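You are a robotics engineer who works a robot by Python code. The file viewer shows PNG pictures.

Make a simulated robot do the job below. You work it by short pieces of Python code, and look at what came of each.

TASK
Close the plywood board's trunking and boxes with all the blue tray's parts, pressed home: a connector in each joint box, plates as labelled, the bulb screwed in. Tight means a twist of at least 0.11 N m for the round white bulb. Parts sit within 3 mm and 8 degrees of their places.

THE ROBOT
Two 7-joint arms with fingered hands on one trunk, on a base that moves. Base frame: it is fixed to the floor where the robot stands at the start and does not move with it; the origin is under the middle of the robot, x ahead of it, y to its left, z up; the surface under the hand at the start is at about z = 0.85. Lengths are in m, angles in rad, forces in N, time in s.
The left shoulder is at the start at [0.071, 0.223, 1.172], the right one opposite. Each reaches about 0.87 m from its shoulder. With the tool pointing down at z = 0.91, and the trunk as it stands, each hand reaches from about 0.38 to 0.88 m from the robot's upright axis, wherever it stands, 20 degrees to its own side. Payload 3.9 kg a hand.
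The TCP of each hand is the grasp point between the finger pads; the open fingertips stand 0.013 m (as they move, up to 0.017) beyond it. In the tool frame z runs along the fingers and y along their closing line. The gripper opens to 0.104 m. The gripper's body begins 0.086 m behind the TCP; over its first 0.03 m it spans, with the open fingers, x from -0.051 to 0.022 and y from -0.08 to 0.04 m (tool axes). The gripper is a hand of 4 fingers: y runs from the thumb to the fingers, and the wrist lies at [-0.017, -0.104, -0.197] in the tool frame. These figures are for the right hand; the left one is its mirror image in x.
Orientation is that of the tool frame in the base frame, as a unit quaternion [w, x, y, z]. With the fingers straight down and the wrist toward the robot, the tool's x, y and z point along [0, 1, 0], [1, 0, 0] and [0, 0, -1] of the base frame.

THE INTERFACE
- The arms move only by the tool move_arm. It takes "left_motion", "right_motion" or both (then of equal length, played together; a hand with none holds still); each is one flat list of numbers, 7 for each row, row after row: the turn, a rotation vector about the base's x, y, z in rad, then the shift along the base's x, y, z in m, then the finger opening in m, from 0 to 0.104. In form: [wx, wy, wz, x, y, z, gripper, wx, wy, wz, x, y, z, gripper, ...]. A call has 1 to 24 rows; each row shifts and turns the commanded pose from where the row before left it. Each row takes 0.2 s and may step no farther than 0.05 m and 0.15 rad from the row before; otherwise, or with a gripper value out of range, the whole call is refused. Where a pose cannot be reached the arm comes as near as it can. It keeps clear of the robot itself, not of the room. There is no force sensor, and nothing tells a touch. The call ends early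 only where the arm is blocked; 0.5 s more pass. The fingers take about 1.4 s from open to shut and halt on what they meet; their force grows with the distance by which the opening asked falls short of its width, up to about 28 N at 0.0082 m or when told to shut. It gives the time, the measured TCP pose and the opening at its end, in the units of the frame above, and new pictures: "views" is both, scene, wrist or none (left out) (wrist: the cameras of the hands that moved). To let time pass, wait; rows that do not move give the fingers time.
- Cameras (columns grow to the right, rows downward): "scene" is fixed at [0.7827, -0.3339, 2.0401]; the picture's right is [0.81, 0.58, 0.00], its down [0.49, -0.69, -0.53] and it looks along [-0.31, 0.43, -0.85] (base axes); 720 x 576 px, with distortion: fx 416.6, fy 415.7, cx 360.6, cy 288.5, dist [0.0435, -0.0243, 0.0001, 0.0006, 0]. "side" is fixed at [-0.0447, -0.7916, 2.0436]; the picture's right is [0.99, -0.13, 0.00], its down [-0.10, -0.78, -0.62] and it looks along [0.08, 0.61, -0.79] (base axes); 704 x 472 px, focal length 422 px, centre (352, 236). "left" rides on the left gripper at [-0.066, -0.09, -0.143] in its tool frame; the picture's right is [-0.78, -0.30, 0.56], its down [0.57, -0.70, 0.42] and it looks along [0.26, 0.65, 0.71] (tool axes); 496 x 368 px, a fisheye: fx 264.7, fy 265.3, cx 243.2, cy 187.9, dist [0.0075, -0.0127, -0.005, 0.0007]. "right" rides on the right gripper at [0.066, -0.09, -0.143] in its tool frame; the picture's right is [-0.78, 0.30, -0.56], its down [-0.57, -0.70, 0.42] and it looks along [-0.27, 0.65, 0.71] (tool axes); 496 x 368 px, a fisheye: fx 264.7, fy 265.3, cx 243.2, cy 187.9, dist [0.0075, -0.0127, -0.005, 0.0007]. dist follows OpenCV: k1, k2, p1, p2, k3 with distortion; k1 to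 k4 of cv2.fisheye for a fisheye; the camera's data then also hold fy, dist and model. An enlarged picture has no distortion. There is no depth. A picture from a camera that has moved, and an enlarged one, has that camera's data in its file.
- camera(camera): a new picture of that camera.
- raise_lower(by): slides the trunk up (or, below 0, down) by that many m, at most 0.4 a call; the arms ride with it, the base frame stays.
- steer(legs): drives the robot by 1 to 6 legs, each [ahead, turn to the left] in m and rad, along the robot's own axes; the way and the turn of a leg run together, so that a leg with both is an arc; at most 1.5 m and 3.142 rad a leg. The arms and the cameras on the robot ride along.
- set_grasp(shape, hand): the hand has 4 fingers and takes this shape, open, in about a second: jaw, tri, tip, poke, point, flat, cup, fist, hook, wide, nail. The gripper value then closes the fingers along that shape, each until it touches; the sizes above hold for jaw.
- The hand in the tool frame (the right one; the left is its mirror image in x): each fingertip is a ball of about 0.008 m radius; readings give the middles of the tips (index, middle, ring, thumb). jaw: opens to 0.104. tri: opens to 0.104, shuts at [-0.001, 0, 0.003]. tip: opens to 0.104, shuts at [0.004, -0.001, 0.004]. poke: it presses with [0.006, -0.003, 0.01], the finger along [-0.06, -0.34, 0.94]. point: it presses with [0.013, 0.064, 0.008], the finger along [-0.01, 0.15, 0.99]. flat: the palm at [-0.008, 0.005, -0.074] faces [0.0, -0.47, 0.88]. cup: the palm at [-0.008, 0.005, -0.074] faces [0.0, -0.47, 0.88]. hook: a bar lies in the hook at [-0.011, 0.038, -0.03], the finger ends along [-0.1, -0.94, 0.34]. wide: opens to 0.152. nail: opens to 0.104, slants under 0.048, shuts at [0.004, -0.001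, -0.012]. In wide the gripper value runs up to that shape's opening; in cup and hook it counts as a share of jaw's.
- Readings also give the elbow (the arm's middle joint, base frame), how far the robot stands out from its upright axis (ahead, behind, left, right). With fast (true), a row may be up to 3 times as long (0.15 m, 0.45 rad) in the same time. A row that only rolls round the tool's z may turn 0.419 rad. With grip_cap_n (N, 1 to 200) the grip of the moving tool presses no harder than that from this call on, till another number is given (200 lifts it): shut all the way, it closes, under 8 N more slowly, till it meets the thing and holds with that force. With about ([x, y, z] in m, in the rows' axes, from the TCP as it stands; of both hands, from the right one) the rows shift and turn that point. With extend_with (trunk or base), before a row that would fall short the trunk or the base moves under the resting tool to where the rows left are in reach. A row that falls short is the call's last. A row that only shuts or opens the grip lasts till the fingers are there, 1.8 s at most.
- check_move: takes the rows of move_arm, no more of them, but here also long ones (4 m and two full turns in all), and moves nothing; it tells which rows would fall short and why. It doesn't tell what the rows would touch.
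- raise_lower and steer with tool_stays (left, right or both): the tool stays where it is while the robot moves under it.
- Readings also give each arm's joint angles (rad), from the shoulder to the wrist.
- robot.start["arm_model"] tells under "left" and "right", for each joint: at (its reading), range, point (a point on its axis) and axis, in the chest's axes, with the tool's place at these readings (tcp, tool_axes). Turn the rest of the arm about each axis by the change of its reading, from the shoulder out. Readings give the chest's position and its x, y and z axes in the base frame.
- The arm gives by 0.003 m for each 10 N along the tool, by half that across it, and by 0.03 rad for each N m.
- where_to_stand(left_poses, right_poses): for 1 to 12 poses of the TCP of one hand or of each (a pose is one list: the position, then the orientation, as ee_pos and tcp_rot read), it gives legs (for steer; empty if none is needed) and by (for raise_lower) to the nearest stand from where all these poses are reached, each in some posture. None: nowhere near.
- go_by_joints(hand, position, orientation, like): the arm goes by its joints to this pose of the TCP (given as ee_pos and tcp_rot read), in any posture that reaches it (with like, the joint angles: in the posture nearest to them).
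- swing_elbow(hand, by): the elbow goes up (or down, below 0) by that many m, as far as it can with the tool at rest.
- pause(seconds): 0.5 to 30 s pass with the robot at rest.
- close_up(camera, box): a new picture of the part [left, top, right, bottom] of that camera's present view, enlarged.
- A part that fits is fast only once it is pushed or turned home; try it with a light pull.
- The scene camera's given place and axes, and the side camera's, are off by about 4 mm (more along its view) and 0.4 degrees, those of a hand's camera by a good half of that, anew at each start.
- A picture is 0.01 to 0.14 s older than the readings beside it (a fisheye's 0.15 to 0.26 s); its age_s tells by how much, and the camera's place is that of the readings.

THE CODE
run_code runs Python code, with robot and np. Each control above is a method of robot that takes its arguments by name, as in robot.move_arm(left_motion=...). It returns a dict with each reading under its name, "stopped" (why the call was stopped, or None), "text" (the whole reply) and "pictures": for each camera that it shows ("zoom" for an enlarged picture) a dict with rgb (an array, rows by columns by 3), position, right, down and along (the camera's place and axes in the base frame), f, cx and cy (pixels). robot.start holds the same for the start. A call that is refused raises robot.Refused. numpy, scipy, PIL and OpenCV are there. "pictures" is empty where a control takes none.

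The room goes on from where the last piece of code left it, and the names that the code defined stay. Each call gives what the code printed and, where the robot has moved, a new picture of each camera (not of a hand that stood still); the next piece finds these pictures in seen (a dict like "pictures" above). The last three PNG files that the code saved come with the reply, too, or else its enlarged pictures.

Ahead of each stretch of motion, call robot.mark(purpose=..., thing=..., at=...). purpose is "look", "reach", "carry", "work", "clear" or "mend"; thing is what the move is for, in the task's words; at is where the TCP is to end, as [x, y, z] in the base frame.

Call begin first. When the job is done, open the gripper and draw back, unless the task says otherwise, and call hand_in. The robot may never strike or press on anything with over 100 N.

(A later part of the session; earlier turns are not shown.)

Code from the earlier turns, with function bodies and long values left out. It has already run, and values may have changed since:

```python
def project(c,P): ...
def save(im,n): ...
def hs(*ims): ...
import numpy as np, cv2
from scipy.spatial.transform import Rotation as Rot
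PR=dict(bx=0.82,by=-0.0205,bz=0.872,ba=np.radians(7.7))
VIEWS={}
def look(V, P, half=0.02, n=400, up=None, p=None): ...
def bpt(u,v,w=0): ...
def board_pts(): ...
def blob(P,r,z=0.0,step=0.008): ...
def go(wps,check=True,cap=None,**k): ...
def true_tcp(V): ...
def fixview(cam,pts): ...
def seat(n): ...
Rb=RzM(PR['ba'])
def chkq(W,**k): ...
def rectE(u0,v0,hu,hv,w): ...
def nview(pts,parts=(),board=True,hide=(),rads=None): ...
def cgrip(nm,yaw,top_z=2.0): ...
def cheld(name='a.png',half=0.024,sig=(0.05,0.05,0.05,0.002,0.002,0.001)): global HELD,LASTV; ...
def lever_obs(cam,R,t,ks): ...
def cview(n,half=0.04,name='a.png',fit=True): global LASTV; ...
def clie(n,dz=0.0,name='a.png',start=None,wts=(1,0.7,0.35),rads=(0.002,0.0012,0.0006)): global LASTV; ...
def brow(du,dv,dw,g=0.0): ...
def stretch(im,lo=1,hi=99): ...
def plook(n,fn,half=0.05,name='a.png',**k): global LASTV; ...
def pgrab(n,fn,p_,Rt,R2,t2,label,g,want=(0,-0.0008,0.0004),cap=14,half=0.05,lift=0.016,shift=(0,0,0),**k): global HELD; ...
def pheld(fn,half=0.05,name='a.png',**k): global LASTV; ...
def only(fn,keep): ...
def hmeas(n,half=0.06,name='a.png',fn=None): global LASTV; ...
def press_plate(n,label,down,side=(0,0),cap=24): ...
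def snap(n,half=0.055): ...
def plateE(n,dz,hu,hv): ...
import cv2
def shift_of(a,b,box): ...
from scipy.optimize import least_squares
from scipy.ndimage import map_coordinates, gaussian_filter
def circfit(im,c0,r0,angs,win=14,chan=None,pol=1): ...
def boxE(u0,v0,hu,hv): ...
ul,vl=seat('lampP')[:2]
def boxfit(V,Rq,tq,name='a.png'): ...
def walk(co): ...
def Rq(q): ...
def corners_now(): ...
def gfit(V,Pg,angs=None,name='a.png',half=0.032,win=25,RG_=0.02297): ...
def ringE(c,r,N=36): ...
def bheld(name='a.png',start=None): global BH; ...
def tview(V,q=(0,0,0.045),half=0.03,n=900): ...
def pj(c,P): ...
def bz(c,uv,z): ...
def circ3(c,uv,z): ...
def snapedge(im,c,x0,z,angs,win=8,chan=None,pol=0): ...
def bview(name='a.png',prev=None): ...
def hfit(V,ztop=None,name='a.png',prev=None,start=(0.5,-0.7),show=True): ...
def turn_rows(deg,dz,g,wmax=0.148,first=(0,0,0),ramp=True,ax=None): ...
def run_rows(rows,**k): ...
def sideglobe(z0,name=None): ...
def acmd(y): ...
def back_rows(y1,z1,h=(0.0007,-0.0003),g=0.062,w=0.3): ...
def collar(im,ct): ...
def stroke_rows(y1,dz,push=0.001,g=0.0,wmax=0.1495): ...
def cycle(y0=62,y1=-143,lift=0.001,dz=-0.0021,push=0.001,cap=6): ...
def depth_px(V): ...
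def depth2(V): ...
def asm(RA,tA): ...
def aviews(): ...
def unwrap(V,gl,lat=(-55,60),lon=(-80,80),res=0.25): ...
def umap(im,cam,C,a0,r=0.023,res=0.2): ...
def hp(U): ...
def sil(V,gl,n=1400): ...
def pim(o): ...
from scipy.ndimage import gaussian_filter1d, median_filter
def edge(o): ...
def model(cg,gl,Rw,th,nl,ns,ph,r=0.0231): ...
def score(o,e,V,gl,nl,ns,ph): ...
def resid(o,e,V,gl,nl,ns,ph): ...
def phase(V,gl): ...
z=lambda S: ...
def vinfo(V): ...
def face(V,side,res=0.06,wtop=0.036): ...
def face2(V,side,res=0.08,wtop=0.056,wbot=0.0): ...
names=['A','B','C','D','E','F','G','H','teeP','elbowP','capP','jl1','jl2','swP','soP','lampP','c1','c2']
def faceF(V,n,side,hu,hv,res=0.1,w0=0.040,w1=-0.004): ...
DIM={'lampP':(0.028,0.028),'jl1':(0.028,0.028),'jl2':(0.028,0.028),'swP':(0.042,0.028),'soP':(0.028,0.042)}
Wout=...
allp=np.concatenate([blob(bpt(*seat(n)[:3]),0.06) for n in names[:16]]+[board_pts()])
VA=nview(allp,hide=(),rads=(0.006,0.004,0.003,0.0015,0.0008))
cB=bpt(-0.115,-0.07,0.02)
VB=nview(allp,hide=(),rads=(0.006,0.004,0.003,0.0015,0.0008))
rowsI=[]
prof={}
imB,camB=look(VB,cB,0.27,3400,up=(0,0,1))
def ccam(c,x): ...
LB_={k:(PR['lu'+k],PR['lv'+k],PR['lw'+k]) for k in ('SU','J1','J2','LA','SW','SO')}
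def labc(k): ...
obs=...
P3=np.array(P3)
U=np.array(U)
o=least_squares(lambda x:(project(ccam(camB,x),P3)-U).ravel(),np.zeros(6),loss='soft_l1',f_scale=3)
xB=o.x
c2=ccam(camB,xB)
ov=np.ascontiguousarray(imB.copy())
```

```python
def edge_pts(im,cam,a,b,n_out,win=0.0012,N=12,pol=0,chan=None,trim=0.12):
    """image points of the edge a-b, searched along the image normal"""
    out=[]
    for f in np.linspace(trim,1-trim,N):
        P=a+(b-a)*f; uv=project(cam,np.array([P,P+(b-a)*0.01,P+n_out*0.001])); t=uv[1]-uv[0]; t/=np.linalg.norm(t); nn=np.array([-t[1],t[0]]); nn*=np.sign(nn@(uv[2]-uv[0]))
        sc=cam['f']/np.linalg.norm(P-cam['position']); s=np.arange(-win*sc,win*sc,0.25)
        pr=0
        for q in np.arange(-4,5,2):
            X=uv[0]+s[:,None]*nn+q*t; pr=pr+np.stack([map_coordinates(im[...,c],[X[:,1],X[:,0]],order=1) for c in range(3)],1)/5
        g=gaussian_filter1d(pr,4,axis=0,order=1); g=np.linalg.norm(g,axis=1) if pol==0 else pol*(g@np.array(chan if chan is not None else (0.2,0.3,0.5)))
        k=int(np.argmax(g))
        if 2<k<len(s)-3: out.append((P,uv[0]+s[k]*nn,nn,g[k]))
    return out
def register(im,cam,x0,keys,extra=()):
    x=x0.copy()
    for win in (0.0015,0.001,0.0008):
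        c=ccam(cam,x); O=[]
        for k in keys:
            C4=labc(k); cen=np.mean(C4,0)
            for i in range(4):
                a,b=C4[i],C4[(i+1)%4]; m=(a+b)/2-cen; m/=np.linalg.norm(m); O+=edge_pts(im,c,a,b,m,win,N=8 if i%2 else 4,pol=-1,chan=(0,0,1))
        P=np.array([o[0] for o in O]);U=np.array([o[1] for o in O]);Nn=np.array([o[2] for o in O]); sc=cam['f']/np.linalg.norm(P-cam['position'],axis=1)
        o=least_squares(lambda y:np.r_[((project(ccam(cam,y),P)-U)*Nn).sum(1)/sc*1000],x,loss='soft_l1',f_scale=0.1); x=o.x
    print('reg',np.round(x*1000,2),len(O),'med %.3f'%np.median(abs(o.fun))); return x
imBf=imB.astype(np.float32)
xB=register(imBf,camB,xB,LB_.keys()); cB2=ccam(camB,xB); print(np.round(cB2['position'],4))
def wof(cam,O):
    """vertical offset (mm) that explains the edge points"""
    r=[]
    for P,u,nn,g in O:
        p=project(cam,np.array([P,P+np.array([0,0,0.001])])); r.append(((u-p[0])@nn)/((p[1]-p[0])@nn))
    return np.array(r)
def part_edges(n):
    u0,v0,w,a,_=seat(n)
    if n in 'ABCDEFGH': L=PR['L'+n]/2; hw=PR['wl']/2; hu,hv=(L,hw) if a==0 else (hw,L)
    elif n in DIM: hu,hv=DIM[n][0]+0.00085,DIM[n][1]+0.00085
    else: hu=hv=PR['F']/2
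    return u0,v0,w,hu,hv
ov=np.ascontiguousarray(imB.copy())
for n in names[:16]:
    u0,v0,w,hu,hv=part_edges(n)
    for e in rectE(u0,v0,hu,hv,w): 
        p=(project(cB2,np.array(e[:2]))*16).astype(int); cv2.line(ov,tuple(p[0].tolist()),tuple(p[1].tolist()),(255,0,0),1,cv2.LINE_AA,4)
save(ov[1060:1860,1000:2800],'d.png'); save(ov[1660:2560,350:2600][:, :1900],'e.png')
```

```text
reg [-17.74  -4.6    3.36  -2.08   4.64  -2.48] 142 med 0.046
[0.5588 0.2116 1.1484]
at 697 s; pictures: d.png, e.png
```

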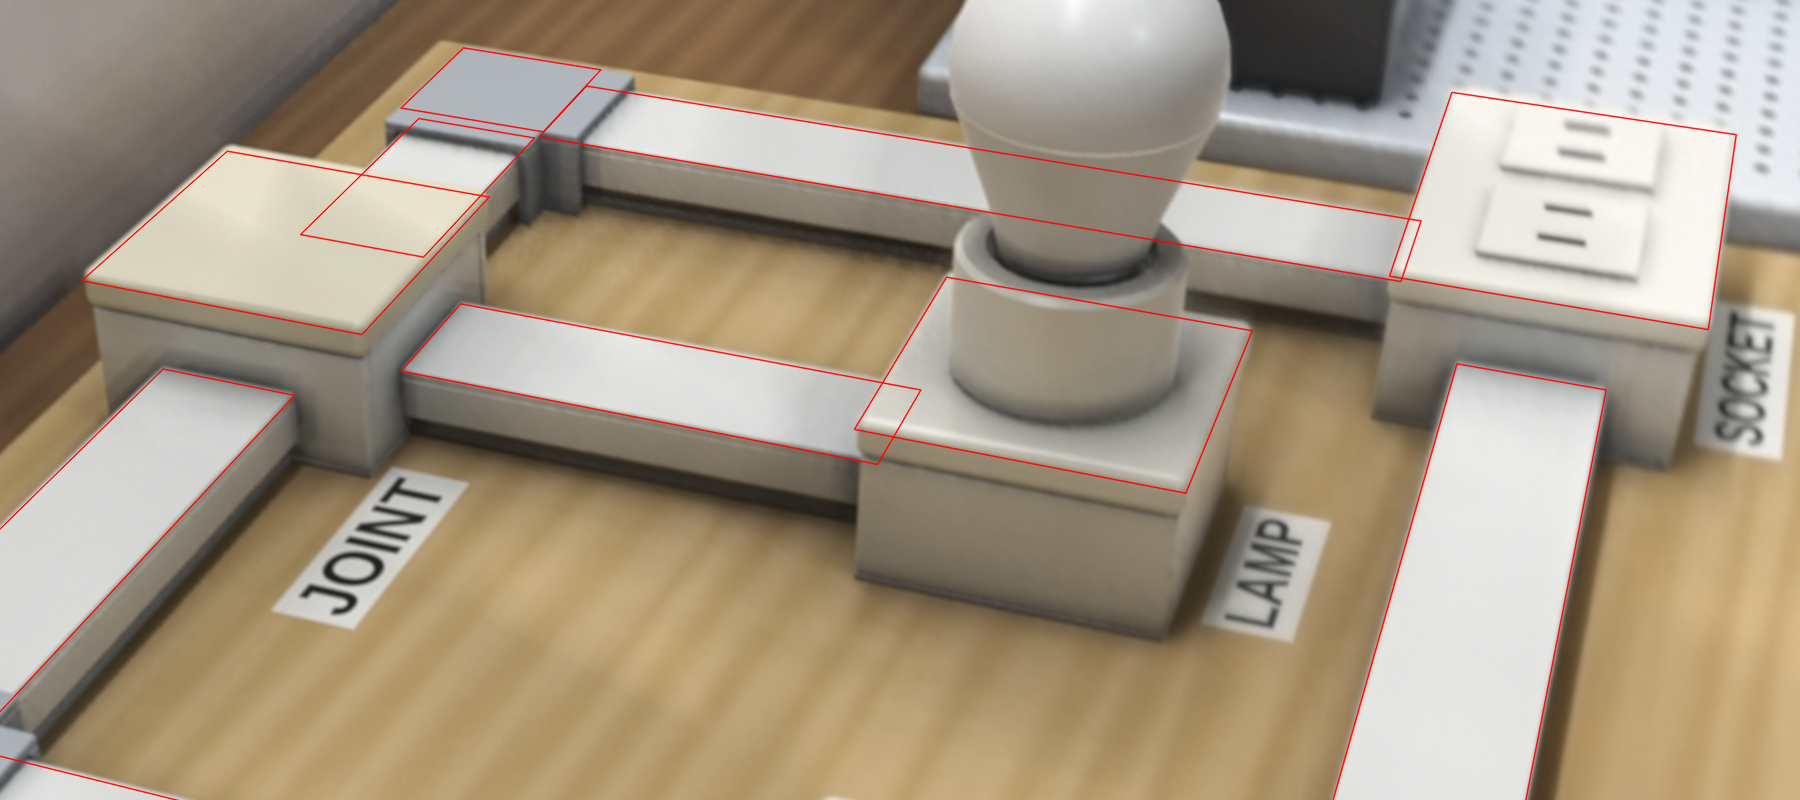

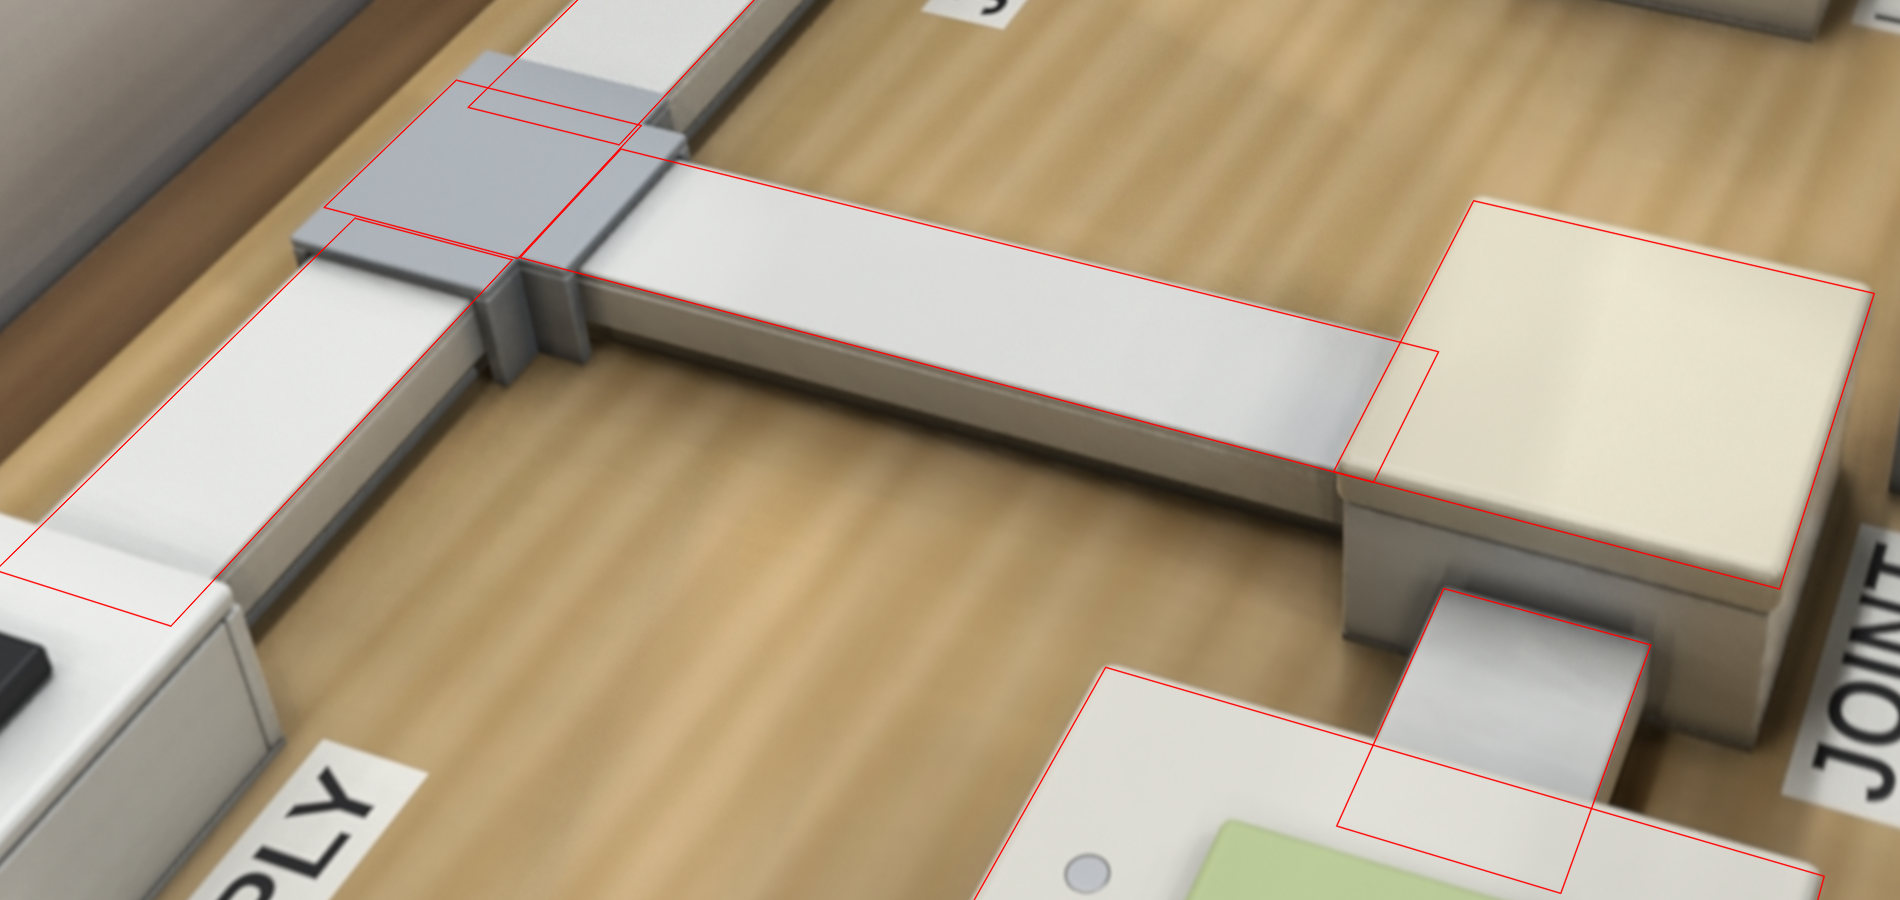

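```python
Eu,Ev=Rb[:,0],Rb[:,1]
def meas(im,cam,u0,v0,u1,v1,w,n_out,N=10):
    O=edge_pts(im,cam,bpt(u0,v0,w),bpt(u1,v1,w),n_out,0.0016,N=N,trim=0.0)
    if len(O)<3: return 'n/a'
    r=wof(cam,O); return '%5.2f±%.2f'%(np.median(r),np.median(abs(r-np.median(r))))
hw=PR['wl']/2; F2=PR['F']/2; wL=seat('A')[2]; wF=seat('teeP')[2]; wP=seat('jl1')[2]
vE=seat('A')[1]; vJ=seat('E')[1]; uJ=seat('H')[0]; uS=seat('B')[0]; vC=seat('capP')[1]
m=lambda *a:meas(imBf,cB2,*a)
print('A  far',m(-0.035,vE-hw,-0.10,vE-hw,wL,-Ev),' near',m(-0.035,vE+hw,-0.10,vE+hw,wL,Ev),'| far',m(-0.165,vE-hw,-0.185,vE-hw,wL,-Ev),' near',m(-0.165,vE+hw,-0.19,vE+hw,wL,Ev))
print('E  far',m(-0.035,vJ-hw,-0.11,vJ-hw,wL,-Ev),' near',m(-0.035,vJ+hw,-0.11,vJ+hw,wL,Ev))
print('C  far',m(-0.035,-hw,-0.135,-hw,wL,-Ev),' near',m(-0.035,hw,-0.135,hw,wL,Ev))
print('D  far',m(hw,-0.04,hw,-0.115,wL,Eu),' near',m(-hw,-0.04,-hw,-0.115,wL,-Eu))
print('F  far',m(hw,0.032,hw,0.065,wL,Eu),' near',m(-hw,0.032,-hw,0.07,wL,-Eu))
print('G  far',m(hw,-0.213,hw,-0.227,wL,Eu),' near',m(-hw,-0.213,-hw,-0.227,wL,-Eu))
print('H  far',m(uJ+hw,0.033,uJ+hw,0.05,wL,Eu),' near',m(uJ-hw,0.033,uJ-hw,0.05,wL,-Eu),' end',m(uJ-0.01,seat('H')[1]-PR['LH']/2,uJ+0.01,seat('H')[1]-PR['LH']/2,wL,-Ev))
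print('B  end',m(uS-0.01,seat('B')[1]-PR['LB']/2,uS+0.01,seat('B')[1]-PR['LB']/2,wL,-Ev))
print('D  end',m(-0.01,seat('D')[1]-PR['LD']/2,0.01,seat('D')[1]-PR['LD']/2,wL,-Ev))
K=F2+PR['col']
print('tee   +u',m(F2,-0.02,F2,0.02,wF,Eu),' -v',m(-0.012,-K,0.012,-K,wF,-Ev),' +v',m(-0.012,K,0.012,K,wF,Ev))
print('elbow +u',m(F2,vE-0.012,F2,vE+0.02,wF,Eu),' -v',m(-0.02,vE-F2,0.012,vE-F2,wF,-Ev),' +v',m(-0.012,vE+K,0.012,vE+K,wF,Ev))
print('cap   -v',m(uS-0.012,vC-K,uS+0.012,vC-K,wF,-Ev),' +v',m(uS-0.012,vC+F2,uS+0.012,vC+F2,wF,Ev))
for n in DIM:
    u0,v0,w,hu,hv=part_edges(n); a=(u0-hu+0.004,u0-hu+0.012) if n=='lampP' else (u0-hu+0.005,u0+hu-0.005)
    print(n,'far',m(a[0],v0-hv,a[1],v0-hv,w,-Ev),' near',m(u0-hu+0.005,v0+hv,u0+hu-0.005,v0+hv,w,Ev))
```

```text
A  far  0.51±0.03  near  0.15±0.03 | far  0.49±0.00  near  0.16±0.00
E  far  0.58±0.08  near  0.28±0.10
C  far  0.55±0.04  near  0.38±0.02
D  far  0.60±0.04  near  0.41±0.02
F  far  0.59±0.03  near  0.35±0.03
G  far  0.33±0.04  near  0.14±0.02
H  far  0.60±0.08  near  0.62±0.05  end  0.45±0.02
B  end  0.57±0.01
D  end  0.59±0.01
tee   +u  0.36±0.06  -v  0.28±0.02  +v  0.26±0.01
elbow +u  0.32±0.16  -v  0.90±0.03  +v  0.10±0.08
cap   -v  0.27±0.07  +v  0.22±0.09
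lampP far  1.39±0.00  near  0.53±0.01
jl1 far  1.37±0.02  near  0.59±0.05
jl2 far  1.28±0.03  near  1.92±0.02
swP far  1.03±0.10  near  2.34±0.12
soP far  1.12±0.10  near  0.59±0.07
at 697 s; pictures: none, as the robot has not moved
```

```python
def allviews():
    out={}
    for k,v in list(globals().items()):
        if isinstance(v,dict) and 'tiles' in v: out[k]=v
        elif isinstance(v,(list,tuple)):
            for i,x in enumerate(v):
                if isinstance(x,dict) and 'tiles' in x: out['%s[%d]'%(k,i)]=x
        elif isinstance(v,dict) and k not in ('PR',):
            for i,x in v.items():
                if isinstance(x,dict) and 'tiles' in x: out['%s[%s]'%(k,i)]=x
    return out
AV=allviews()
for k,v in AV.items():
    t_=v['st'].get('time') if isinstance(v.get('st'),dict) else None
    print(k,v['name'],v['cam'],t_,len(v['tiles']),end=' | ')
print(); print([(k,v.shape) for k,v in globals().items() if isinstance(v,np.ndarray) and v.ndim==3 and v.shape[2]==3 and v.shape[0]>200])
ce=bpt(0,vE,0.012)
save(hs(look(VB,ce,0.04,800,up=(0,0,1))[0],look(VA,ce,0.04,800,up=(0,0,1))[0]),'d.png')
save(hs(look(fixview('side',blob(ce,0.05)),ce,0.04,800,up=(0,0,1))[0],look(fixview('side',blob(bpt(0,0,0.012),0.05)),bpt(0,0,0.012),0.04,800,up=(0,0,1))[0]),'e.png')
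```

```text
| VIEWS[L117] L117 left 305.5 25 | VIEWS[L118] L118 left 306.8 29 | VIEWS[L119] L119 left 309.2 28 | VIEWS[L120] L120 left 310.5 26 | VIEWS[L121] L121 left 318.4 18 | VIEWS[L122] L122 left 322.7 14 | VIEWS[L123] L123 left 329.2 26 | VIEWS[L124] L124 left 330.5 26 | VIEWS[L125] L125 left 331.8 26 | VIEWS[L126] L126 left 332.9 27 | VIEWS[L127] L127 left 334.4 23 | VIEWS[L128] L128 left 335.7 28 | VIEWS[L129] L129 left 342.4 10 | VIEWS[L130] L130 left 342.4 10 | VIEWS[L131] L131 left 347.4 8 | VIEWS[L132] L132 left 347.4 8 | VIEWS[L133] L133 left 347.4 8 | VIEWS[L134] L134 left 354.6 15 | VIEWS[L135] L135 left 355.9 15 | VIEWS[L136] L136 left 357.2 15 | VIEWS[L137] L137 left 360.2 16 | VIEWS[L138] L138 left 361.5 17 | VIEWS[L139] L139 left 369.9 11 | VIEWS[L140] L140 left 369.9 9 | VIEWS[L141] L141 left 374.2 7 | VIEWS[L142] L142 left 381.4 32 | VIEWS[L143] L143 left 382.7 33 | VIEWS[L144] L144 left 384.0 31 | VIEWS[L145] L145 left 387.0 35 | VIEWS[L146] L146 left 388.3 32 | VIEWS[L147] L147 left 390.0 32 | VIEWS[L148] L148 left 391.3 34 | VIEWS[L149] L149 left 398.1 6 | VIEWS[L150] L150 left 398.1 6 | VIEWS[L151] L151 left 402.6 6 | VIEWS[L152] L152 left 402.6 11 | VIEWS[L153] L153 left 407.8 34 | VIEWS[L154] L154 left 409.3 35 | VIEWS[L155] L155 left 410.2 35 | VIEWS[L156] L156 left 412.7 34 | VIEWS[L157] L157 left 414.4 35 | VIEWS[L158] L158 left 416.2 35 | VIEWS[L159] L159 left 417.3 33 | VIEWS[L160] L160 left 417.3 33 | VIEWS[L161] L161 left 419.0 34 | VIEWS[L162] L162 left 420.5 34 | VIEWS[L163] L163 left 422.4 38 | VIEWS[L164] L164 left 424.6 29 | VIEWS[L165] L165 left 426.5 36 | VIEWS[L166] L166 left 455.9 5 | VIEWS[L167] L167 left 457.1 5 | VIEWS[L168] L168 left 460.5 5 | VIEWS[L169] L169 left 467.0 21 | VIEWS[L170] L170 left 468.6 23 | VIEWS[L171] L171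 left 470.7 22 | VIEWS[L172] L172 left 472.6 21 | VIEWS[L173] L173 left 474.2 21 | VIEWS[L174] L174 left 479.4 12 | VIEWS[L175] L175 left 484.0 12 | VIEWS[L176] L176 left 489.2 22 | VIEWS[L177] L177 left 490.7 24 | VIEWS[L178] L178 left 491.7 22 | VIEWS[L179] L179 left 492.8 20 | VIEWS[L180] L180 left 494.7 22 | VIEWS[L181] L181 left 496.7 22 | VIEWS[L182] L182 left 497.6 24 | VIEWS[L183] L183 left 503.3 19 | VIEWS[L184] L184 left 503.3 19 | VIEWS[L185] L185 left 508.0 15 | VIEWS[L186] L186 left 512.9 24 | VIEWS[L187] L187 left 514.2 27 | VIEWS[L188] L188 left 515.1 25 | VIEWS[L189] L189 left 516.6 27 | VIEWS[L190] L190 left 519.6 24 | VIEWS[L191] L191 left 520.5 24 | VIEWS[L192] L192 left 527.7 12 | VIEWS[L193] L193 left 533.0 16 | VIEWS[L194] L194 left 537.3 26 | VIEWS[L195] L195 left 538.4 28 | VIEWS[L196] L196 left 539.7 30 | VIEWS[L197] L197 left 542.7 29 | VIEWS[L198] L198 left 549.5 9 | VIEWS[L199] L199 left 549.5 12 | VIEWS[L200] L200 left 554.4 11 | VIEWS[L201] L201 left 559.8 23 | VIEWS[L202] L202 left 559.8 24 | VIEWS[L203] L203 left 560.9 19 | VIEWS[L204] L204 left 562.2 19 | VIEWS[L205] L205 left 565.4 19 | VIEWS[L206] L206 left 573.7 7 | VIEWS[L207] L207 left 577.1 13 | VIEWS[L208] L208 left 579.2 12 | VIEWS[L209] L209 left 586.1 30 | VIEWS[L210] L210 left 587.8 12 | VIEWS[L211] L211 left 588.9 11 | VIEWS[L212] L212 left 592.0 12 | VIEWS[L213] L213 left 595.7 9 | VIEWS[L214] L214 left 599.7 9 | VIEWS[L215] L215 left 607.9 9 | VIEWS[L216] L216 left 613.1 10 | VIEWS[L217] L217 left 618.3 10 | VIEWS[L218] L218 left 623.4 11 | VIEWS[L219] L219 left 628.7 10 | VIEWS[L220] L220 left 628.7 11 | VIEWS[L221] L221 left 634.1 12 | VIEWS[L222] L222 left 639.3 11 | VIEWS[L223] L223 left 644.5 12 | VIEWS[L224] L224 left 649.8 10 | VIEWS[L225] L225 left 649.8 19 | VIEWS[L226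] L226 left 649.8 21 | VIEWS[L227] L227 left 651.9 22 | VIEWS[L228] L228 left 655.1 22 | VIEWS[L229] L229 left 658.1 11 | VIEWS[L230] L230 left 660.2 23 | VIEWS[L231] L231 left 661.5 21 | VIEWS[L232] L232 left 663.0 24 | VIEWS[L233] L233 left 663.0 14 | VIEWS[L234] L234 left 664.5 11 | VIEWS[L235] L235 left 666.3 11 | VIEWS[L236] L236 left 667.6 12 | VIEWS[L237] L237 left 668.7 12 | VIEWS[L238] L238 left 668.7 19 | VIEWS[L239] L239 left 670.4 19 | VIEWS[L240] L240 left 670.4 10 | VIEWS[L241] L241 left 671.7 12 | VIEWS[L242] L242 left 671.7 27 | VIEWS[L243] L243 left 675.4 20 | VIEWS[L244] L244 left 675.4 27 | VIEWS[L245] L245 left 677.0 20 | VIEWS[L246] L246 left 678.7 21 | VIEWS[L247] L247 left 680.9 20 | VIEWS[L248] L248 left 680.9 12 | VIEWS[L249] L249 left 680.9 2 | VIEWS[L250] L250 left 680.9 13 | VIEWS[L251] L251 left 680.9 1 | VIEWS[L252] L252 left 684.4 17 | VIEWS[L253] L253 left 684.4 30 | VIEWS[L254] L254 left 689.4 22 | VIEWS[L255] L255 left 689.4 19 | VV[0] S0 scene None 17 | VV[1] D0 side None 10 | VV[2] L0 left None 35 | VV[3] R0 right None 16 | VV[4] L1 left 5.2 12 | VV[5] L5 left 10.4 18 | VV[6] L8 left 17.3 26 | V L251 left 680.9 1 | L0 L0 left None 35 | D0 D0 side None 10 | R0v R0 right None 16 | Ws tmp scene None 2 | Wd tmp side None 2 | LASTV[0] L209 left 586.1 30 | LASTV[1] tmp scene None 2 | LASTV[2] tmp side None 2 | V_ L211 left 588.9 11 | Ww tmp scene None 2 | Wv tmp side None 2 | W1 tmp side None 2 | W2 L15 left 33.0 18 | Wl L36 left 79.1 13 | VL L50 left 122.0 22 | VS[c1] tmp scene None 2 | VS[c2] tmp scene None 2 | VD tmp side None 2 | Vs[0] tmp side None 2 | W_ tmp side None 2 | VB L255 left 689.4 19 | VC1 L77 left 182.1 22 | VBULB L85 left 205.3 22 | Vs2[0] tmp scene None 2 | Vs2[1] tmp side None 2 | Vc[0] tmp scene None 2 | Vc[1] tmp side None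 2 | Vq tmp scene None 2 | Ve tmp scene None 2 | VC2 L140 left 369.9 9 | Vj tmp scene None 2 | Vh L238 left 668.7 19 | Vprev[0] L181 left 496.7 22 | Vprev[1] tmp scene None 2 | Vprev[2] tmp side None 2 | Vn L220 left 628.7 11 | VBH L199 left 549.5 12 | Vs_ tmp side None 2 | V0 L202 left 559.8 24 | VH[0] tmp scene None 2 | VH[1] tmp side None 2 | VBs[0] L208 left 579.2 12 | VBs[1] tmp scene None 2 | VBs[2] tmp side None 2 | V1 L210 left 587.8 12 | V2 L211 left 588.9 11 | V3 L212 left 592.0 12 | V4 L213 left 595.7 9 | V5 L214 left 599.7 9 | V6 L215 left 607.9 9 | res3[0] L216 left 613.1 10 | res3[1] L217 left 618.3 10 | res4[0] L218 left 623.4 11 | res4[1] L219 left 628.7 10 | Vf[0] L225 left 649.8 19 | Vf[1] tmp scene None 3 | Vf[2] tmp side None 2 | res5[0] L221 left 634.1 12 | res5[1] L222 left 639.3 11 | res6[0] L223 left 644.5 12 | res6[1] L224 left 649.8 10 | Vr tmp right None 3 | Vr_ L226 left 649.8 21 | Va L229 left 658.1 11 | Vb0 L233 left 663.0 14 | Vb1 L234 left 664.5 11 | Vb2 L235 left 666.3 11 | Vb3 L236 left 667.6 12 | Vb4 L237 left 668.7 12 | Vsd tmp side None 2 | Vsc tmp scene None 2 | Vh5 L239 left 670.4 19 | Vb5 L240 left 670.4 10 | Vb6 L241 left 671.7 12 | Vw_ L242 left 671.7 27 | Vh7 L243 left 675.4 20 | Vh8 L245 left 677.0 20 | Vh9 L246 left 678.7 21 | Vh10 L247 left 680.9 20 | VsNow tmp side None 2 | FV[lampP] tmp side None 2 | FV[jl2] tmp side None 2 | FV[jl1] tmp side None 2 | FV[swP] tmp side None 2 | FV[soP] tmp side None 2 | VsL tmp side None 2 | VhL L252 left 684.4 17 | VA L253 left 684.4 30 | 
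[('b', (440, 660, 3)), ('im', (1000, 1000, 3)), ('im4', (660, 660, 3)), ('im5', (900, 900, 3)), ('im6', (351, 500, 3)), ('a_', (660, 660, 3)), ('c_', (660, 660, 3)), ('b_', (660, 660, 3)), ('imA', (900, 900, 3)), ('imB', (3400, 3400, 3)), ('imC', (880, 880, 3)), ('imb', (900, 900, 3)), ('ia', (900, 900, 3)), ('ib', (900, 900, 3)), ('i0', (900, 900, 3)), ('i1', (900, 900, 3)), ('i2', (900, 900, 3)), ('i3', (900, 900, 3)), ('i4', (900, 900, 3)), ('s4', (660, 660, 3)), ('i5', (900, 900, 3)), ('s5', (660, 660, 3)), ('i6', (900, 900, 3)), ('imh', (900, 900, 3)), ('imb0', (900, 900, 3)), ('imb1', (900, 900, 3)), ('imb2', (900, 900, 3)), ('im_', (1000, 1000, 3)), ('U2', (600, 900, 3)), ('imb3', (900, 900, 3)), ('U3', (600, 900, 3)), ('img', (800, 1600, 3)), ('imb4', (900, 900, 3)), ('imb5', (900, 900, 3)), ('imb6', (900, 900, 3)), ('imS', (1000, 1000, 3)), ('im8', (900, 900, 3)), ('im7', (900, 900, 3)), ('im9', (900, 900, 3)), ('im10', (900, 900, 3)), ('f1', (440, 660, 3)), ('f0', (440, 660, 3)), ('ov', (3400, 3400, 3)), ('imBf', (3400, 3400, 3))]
at 699 s; pictures: d.png, e.png
```

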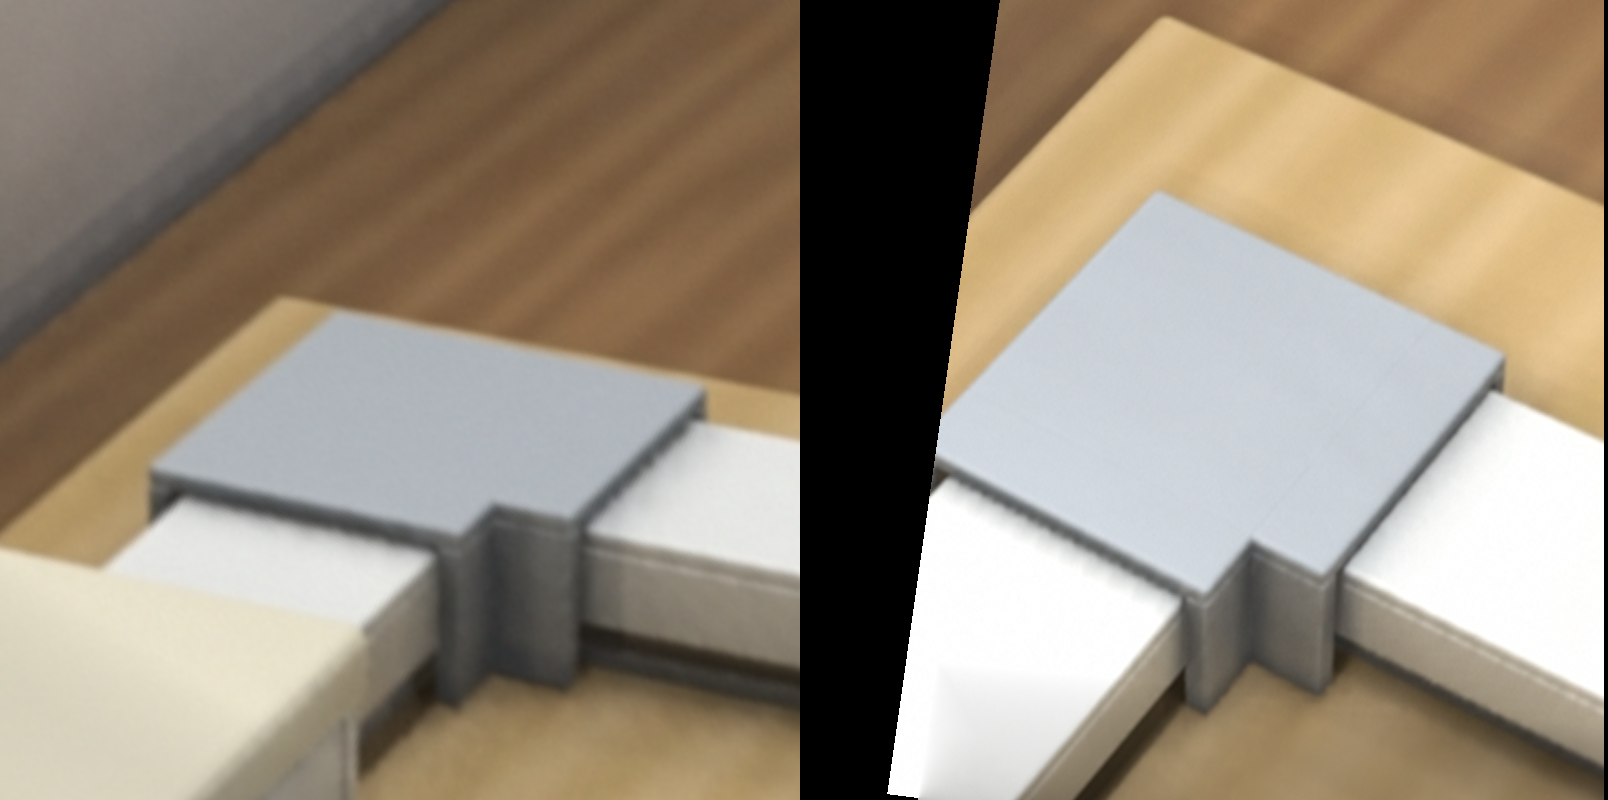

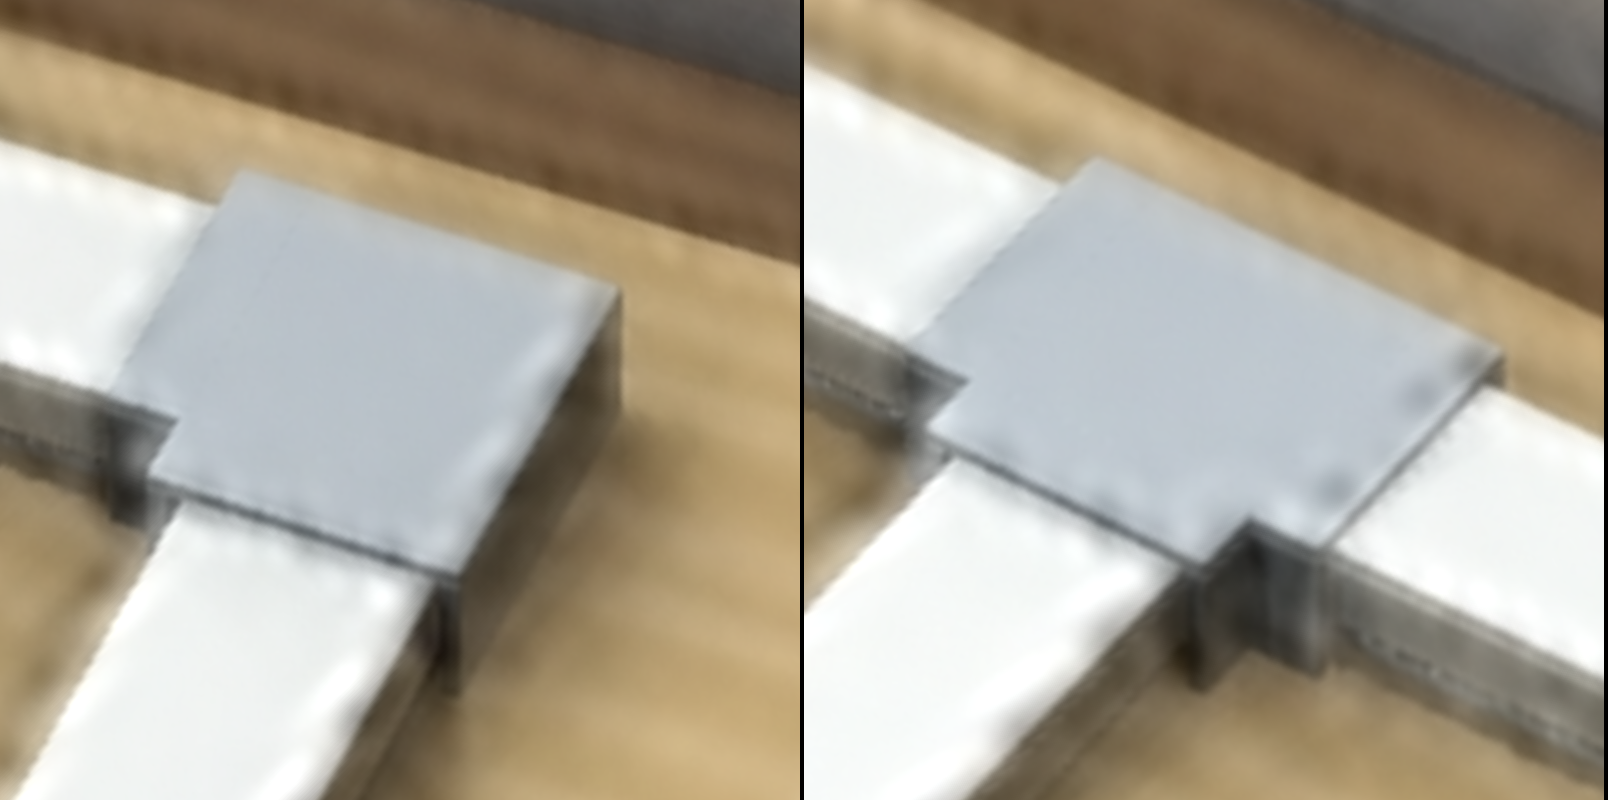

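```python
ims=[]
for k in range(186,212):
    V=VIEWS['L%d'%k]; p,R=true_tcp(V); print(k,V['st']['time'],np.round(p*1000),round(V['st']['left_finger_gap']*1000),V['st']['left_shape'],round(float(np.degrees(np.arctan2(R[1,1],R[0,1])))),end=' | ')
for k in (194,195,196,197,201,203,204,205,208,209):
    V=VIEWS['L%d'%k]; im=np.ascontiguousarray(look(V,bpt(ul,vl,0.03),0.055,460,up=(0,0,1))[0]); cv2.putText(im,str(k),(8,30),0,1,(255,0,0),2); ims.append(im)
ims+=[np.zeros_like(ims[0])]*2
save(np.vstack([hs(*ims[:4]),hs(*ims[4:8]),hs(*ims[8:12])]),'d.png')
```

```text
186 512.9 [ 636. -306.  906.] 50 tri 8 | 187 514.2 [ 637. -307.  904.] 50 tri 8 | 188 515.1 [ 637. -306.  903.] 50 tri 8 | 189 516.6 [ 637. -306.  900.] 51 tri 8 | 190 519.6 [ 636. -306.  899.] 49 tri 8 | 191 520.5 [ 636. -306.  901.] 49 tri 8 | 192 527.7 [712. 366. 888.] 72 tri -3 | 193 533.0 [714. 368. 883.] 51 tri -3 | 194 537.3 [640.  50. 908.] 51 tri -83 | 195 538.4 [640.  49. 903.] 51 tri -83 | 196 539.7 [640.  49. 900.] 51 tri -83 | 197 542.7 [640.  49. 897.] 49 tri -83 | 198 549.5 [678. 532. 888.] 72 tri -21 | 199 549.5 [678. 532. 888.] 72 tri -21 | 200 554.4 [682. 534. 886.] 52 tri -21 | 201 559.8 [652. -49. 905.] 51 tri -83 | 202 559.8 [652. -49. 905.] 51 tri -83 | 203 560.9 [656. -48. 902.] 51 tri -83 | 204 562.2 [656. -49. 898.] 51 tri -83 | 205 565.4 [656. -49. 900.] 50 tri -83 | 206 573.7 [710. 461. 943.] 68 tri 75 | 207 577.1 [711. 462. 914.] 38 tri 75 | 208 579.2 [711. 462. 954.] 37 tri 75 | 209 586.1 [ 701. -197.  985.] 37 tri 75 | 210 587.8 [ 702. -196.  969.] 37 tri 75 | 211 588.9 [ 702. -196.  964.] 37 tri 75 |
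at 699 s; pictures: d.png
```

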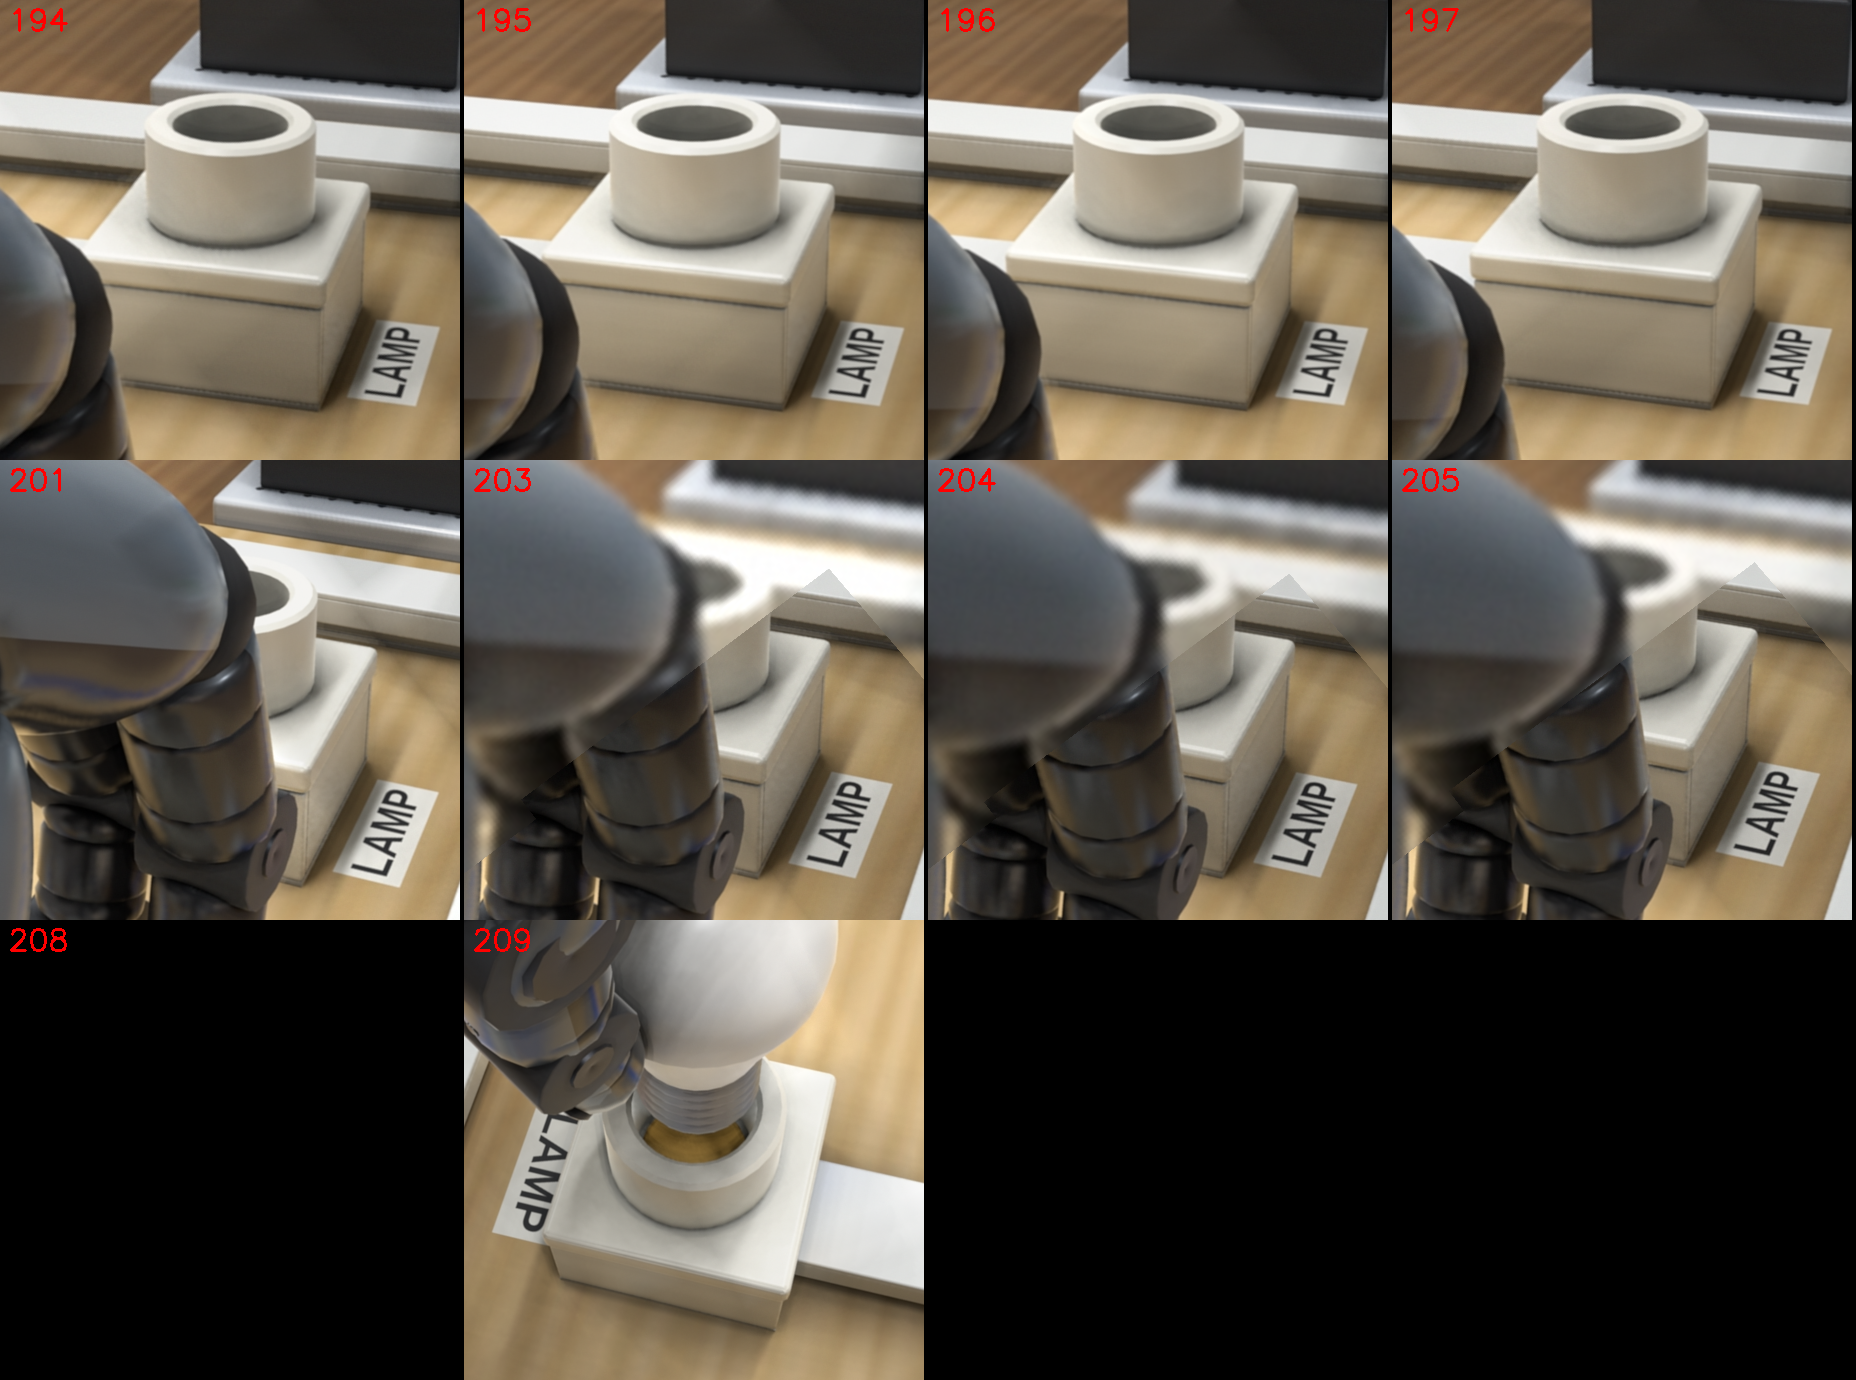

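```python
ims=[]
for k in (209,210):
    f=np.ascontiguousarray(face2(VIEWS['L%d'%k],(0,-1),wbot=-0.008,wtop=0.048)); cv2.putText(f,str(k),(8,30),0,1,(255,0,0),2); ims.append(f)
f,_,_=faceF(VIEWS['L196'],'lampP',(0,1),0.028,0.028,res=0.08,w0=0.034,w1=-0.001); f=f[:ims[0].shape[0]]; 
save(np.vstack([hs(*ims),np.pad(f,((0,0),(0,hs(*ims).shape[1]-f.shape[1]),(0,0)))]),'d.png')
for k in list(range(142,149))+list(range(153,166))+list(range(169,174))+list(range(176,183)):
    V=VIEWS['L%d'%k]; p,R=true_tcp(V); print(k,V['st']['time'],np.round(p*1000),round(V['st']['left_finger_gap']*1000),V['st']['left_shape'],round(float(np.degrees(np.arctan2(R[1,1],R[0,1])))),end=' | ')
def strip(ks,n,h=0.03,px=460):
    o=[]
    for k in ks:
        im=np.ascontiguousarray(look(VIEWS['L%d'%k],bpt(*seat(n)[:2],0.012),h,px,up=(0,0,1))[0]); im=np.ascontiguousarray((255*(im/255.)**0.7).astype(np.uint8)); cv2.putText(im,str(k),(8,30),0,1,(255,0,0),2); o.append(im)
    return hs(*o)
save(np.vstack([strip((145,146,147,148),'c2'),strip((160,161,162,163),'c1'),strip((164,165,169,170),'c1')]),'e.png')
```

```text
142 381.4 [ 607. -102.  902.] 28 tri 7 | 143 382.7 [ 609. -101.  897.] 28 tri 7 | 144 384.0 [ 610. -101.  893.] 28 tri 7 | 145 387.0 [ 609. -102.  879.] 26 tri 7 | 146 388.3 [ 610. -101.  883.] 25 tri 7 | 147 390.0 [ 610. -102.  879.] 24 tri 7 | 148 391.3 [ 610. -102.  880.] 25 tri 7 | 153 407.8 [653. -49. 907.] 11 tri 6 | 154 409.3 [655. -48. 898.] 12 tri 5 | 155 410.2 [655. -49. 896.] 12 tri 5 | 156 412.7 [655. -49. 897.] 20 tri 5 | 157 414.4 [654. -49. 897.] 0 tri 5 | 158 416.2 [654. -48. 896.] 0 tri 5 | 159 417.3 [654. -46. 896.] 0 tri 5 | 160 417.3 [654. -46. 896.] 0 tri 5 | 161 419.0 [651. -44. 893.] 0 tri 5 | 162 420.5 [652. -44. 893.] 0 tri 5 | 163 422.4 [652. -43. 893.] 0 tri 5 | 164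 424.6 [653. -43. 893.] 0 tri 5 | 165 426.5 [653. -44. 913.] 0 tri 5 | 169 467.0 [ 848. -177.  907.] 14 tri 5 | 170 468.6 [ 849. -177.  896.] 14 tri 5 | 171 470.7 [ 849. -176.  897.] 22 tri 5 | 172 472.6 [ 845. -177.  893.] 0 tri 5 | 173 474.2 [ 848. -175.  887.] 0 tri 5 | 176 489.2 [ 851. -176.  908.] 51 tri 8 | 177 490.7 [ 852. -174.  904.] 51 tri 8 | 178 491.7 [ 852. -175.  903.] 51 tri 8 | 179 492.8 [ 853. -176.  901.] 51 tri 8 | 180 494.7 [ 854. -173.  888.] 47 tri 8 | 181 496.7 [ 852. -175.  897.] 49 tri 8 | 182 497.6 [ 852. -175.  897.] 49 tri 8 |
at 699 s; pictures: d.png, e.png
```

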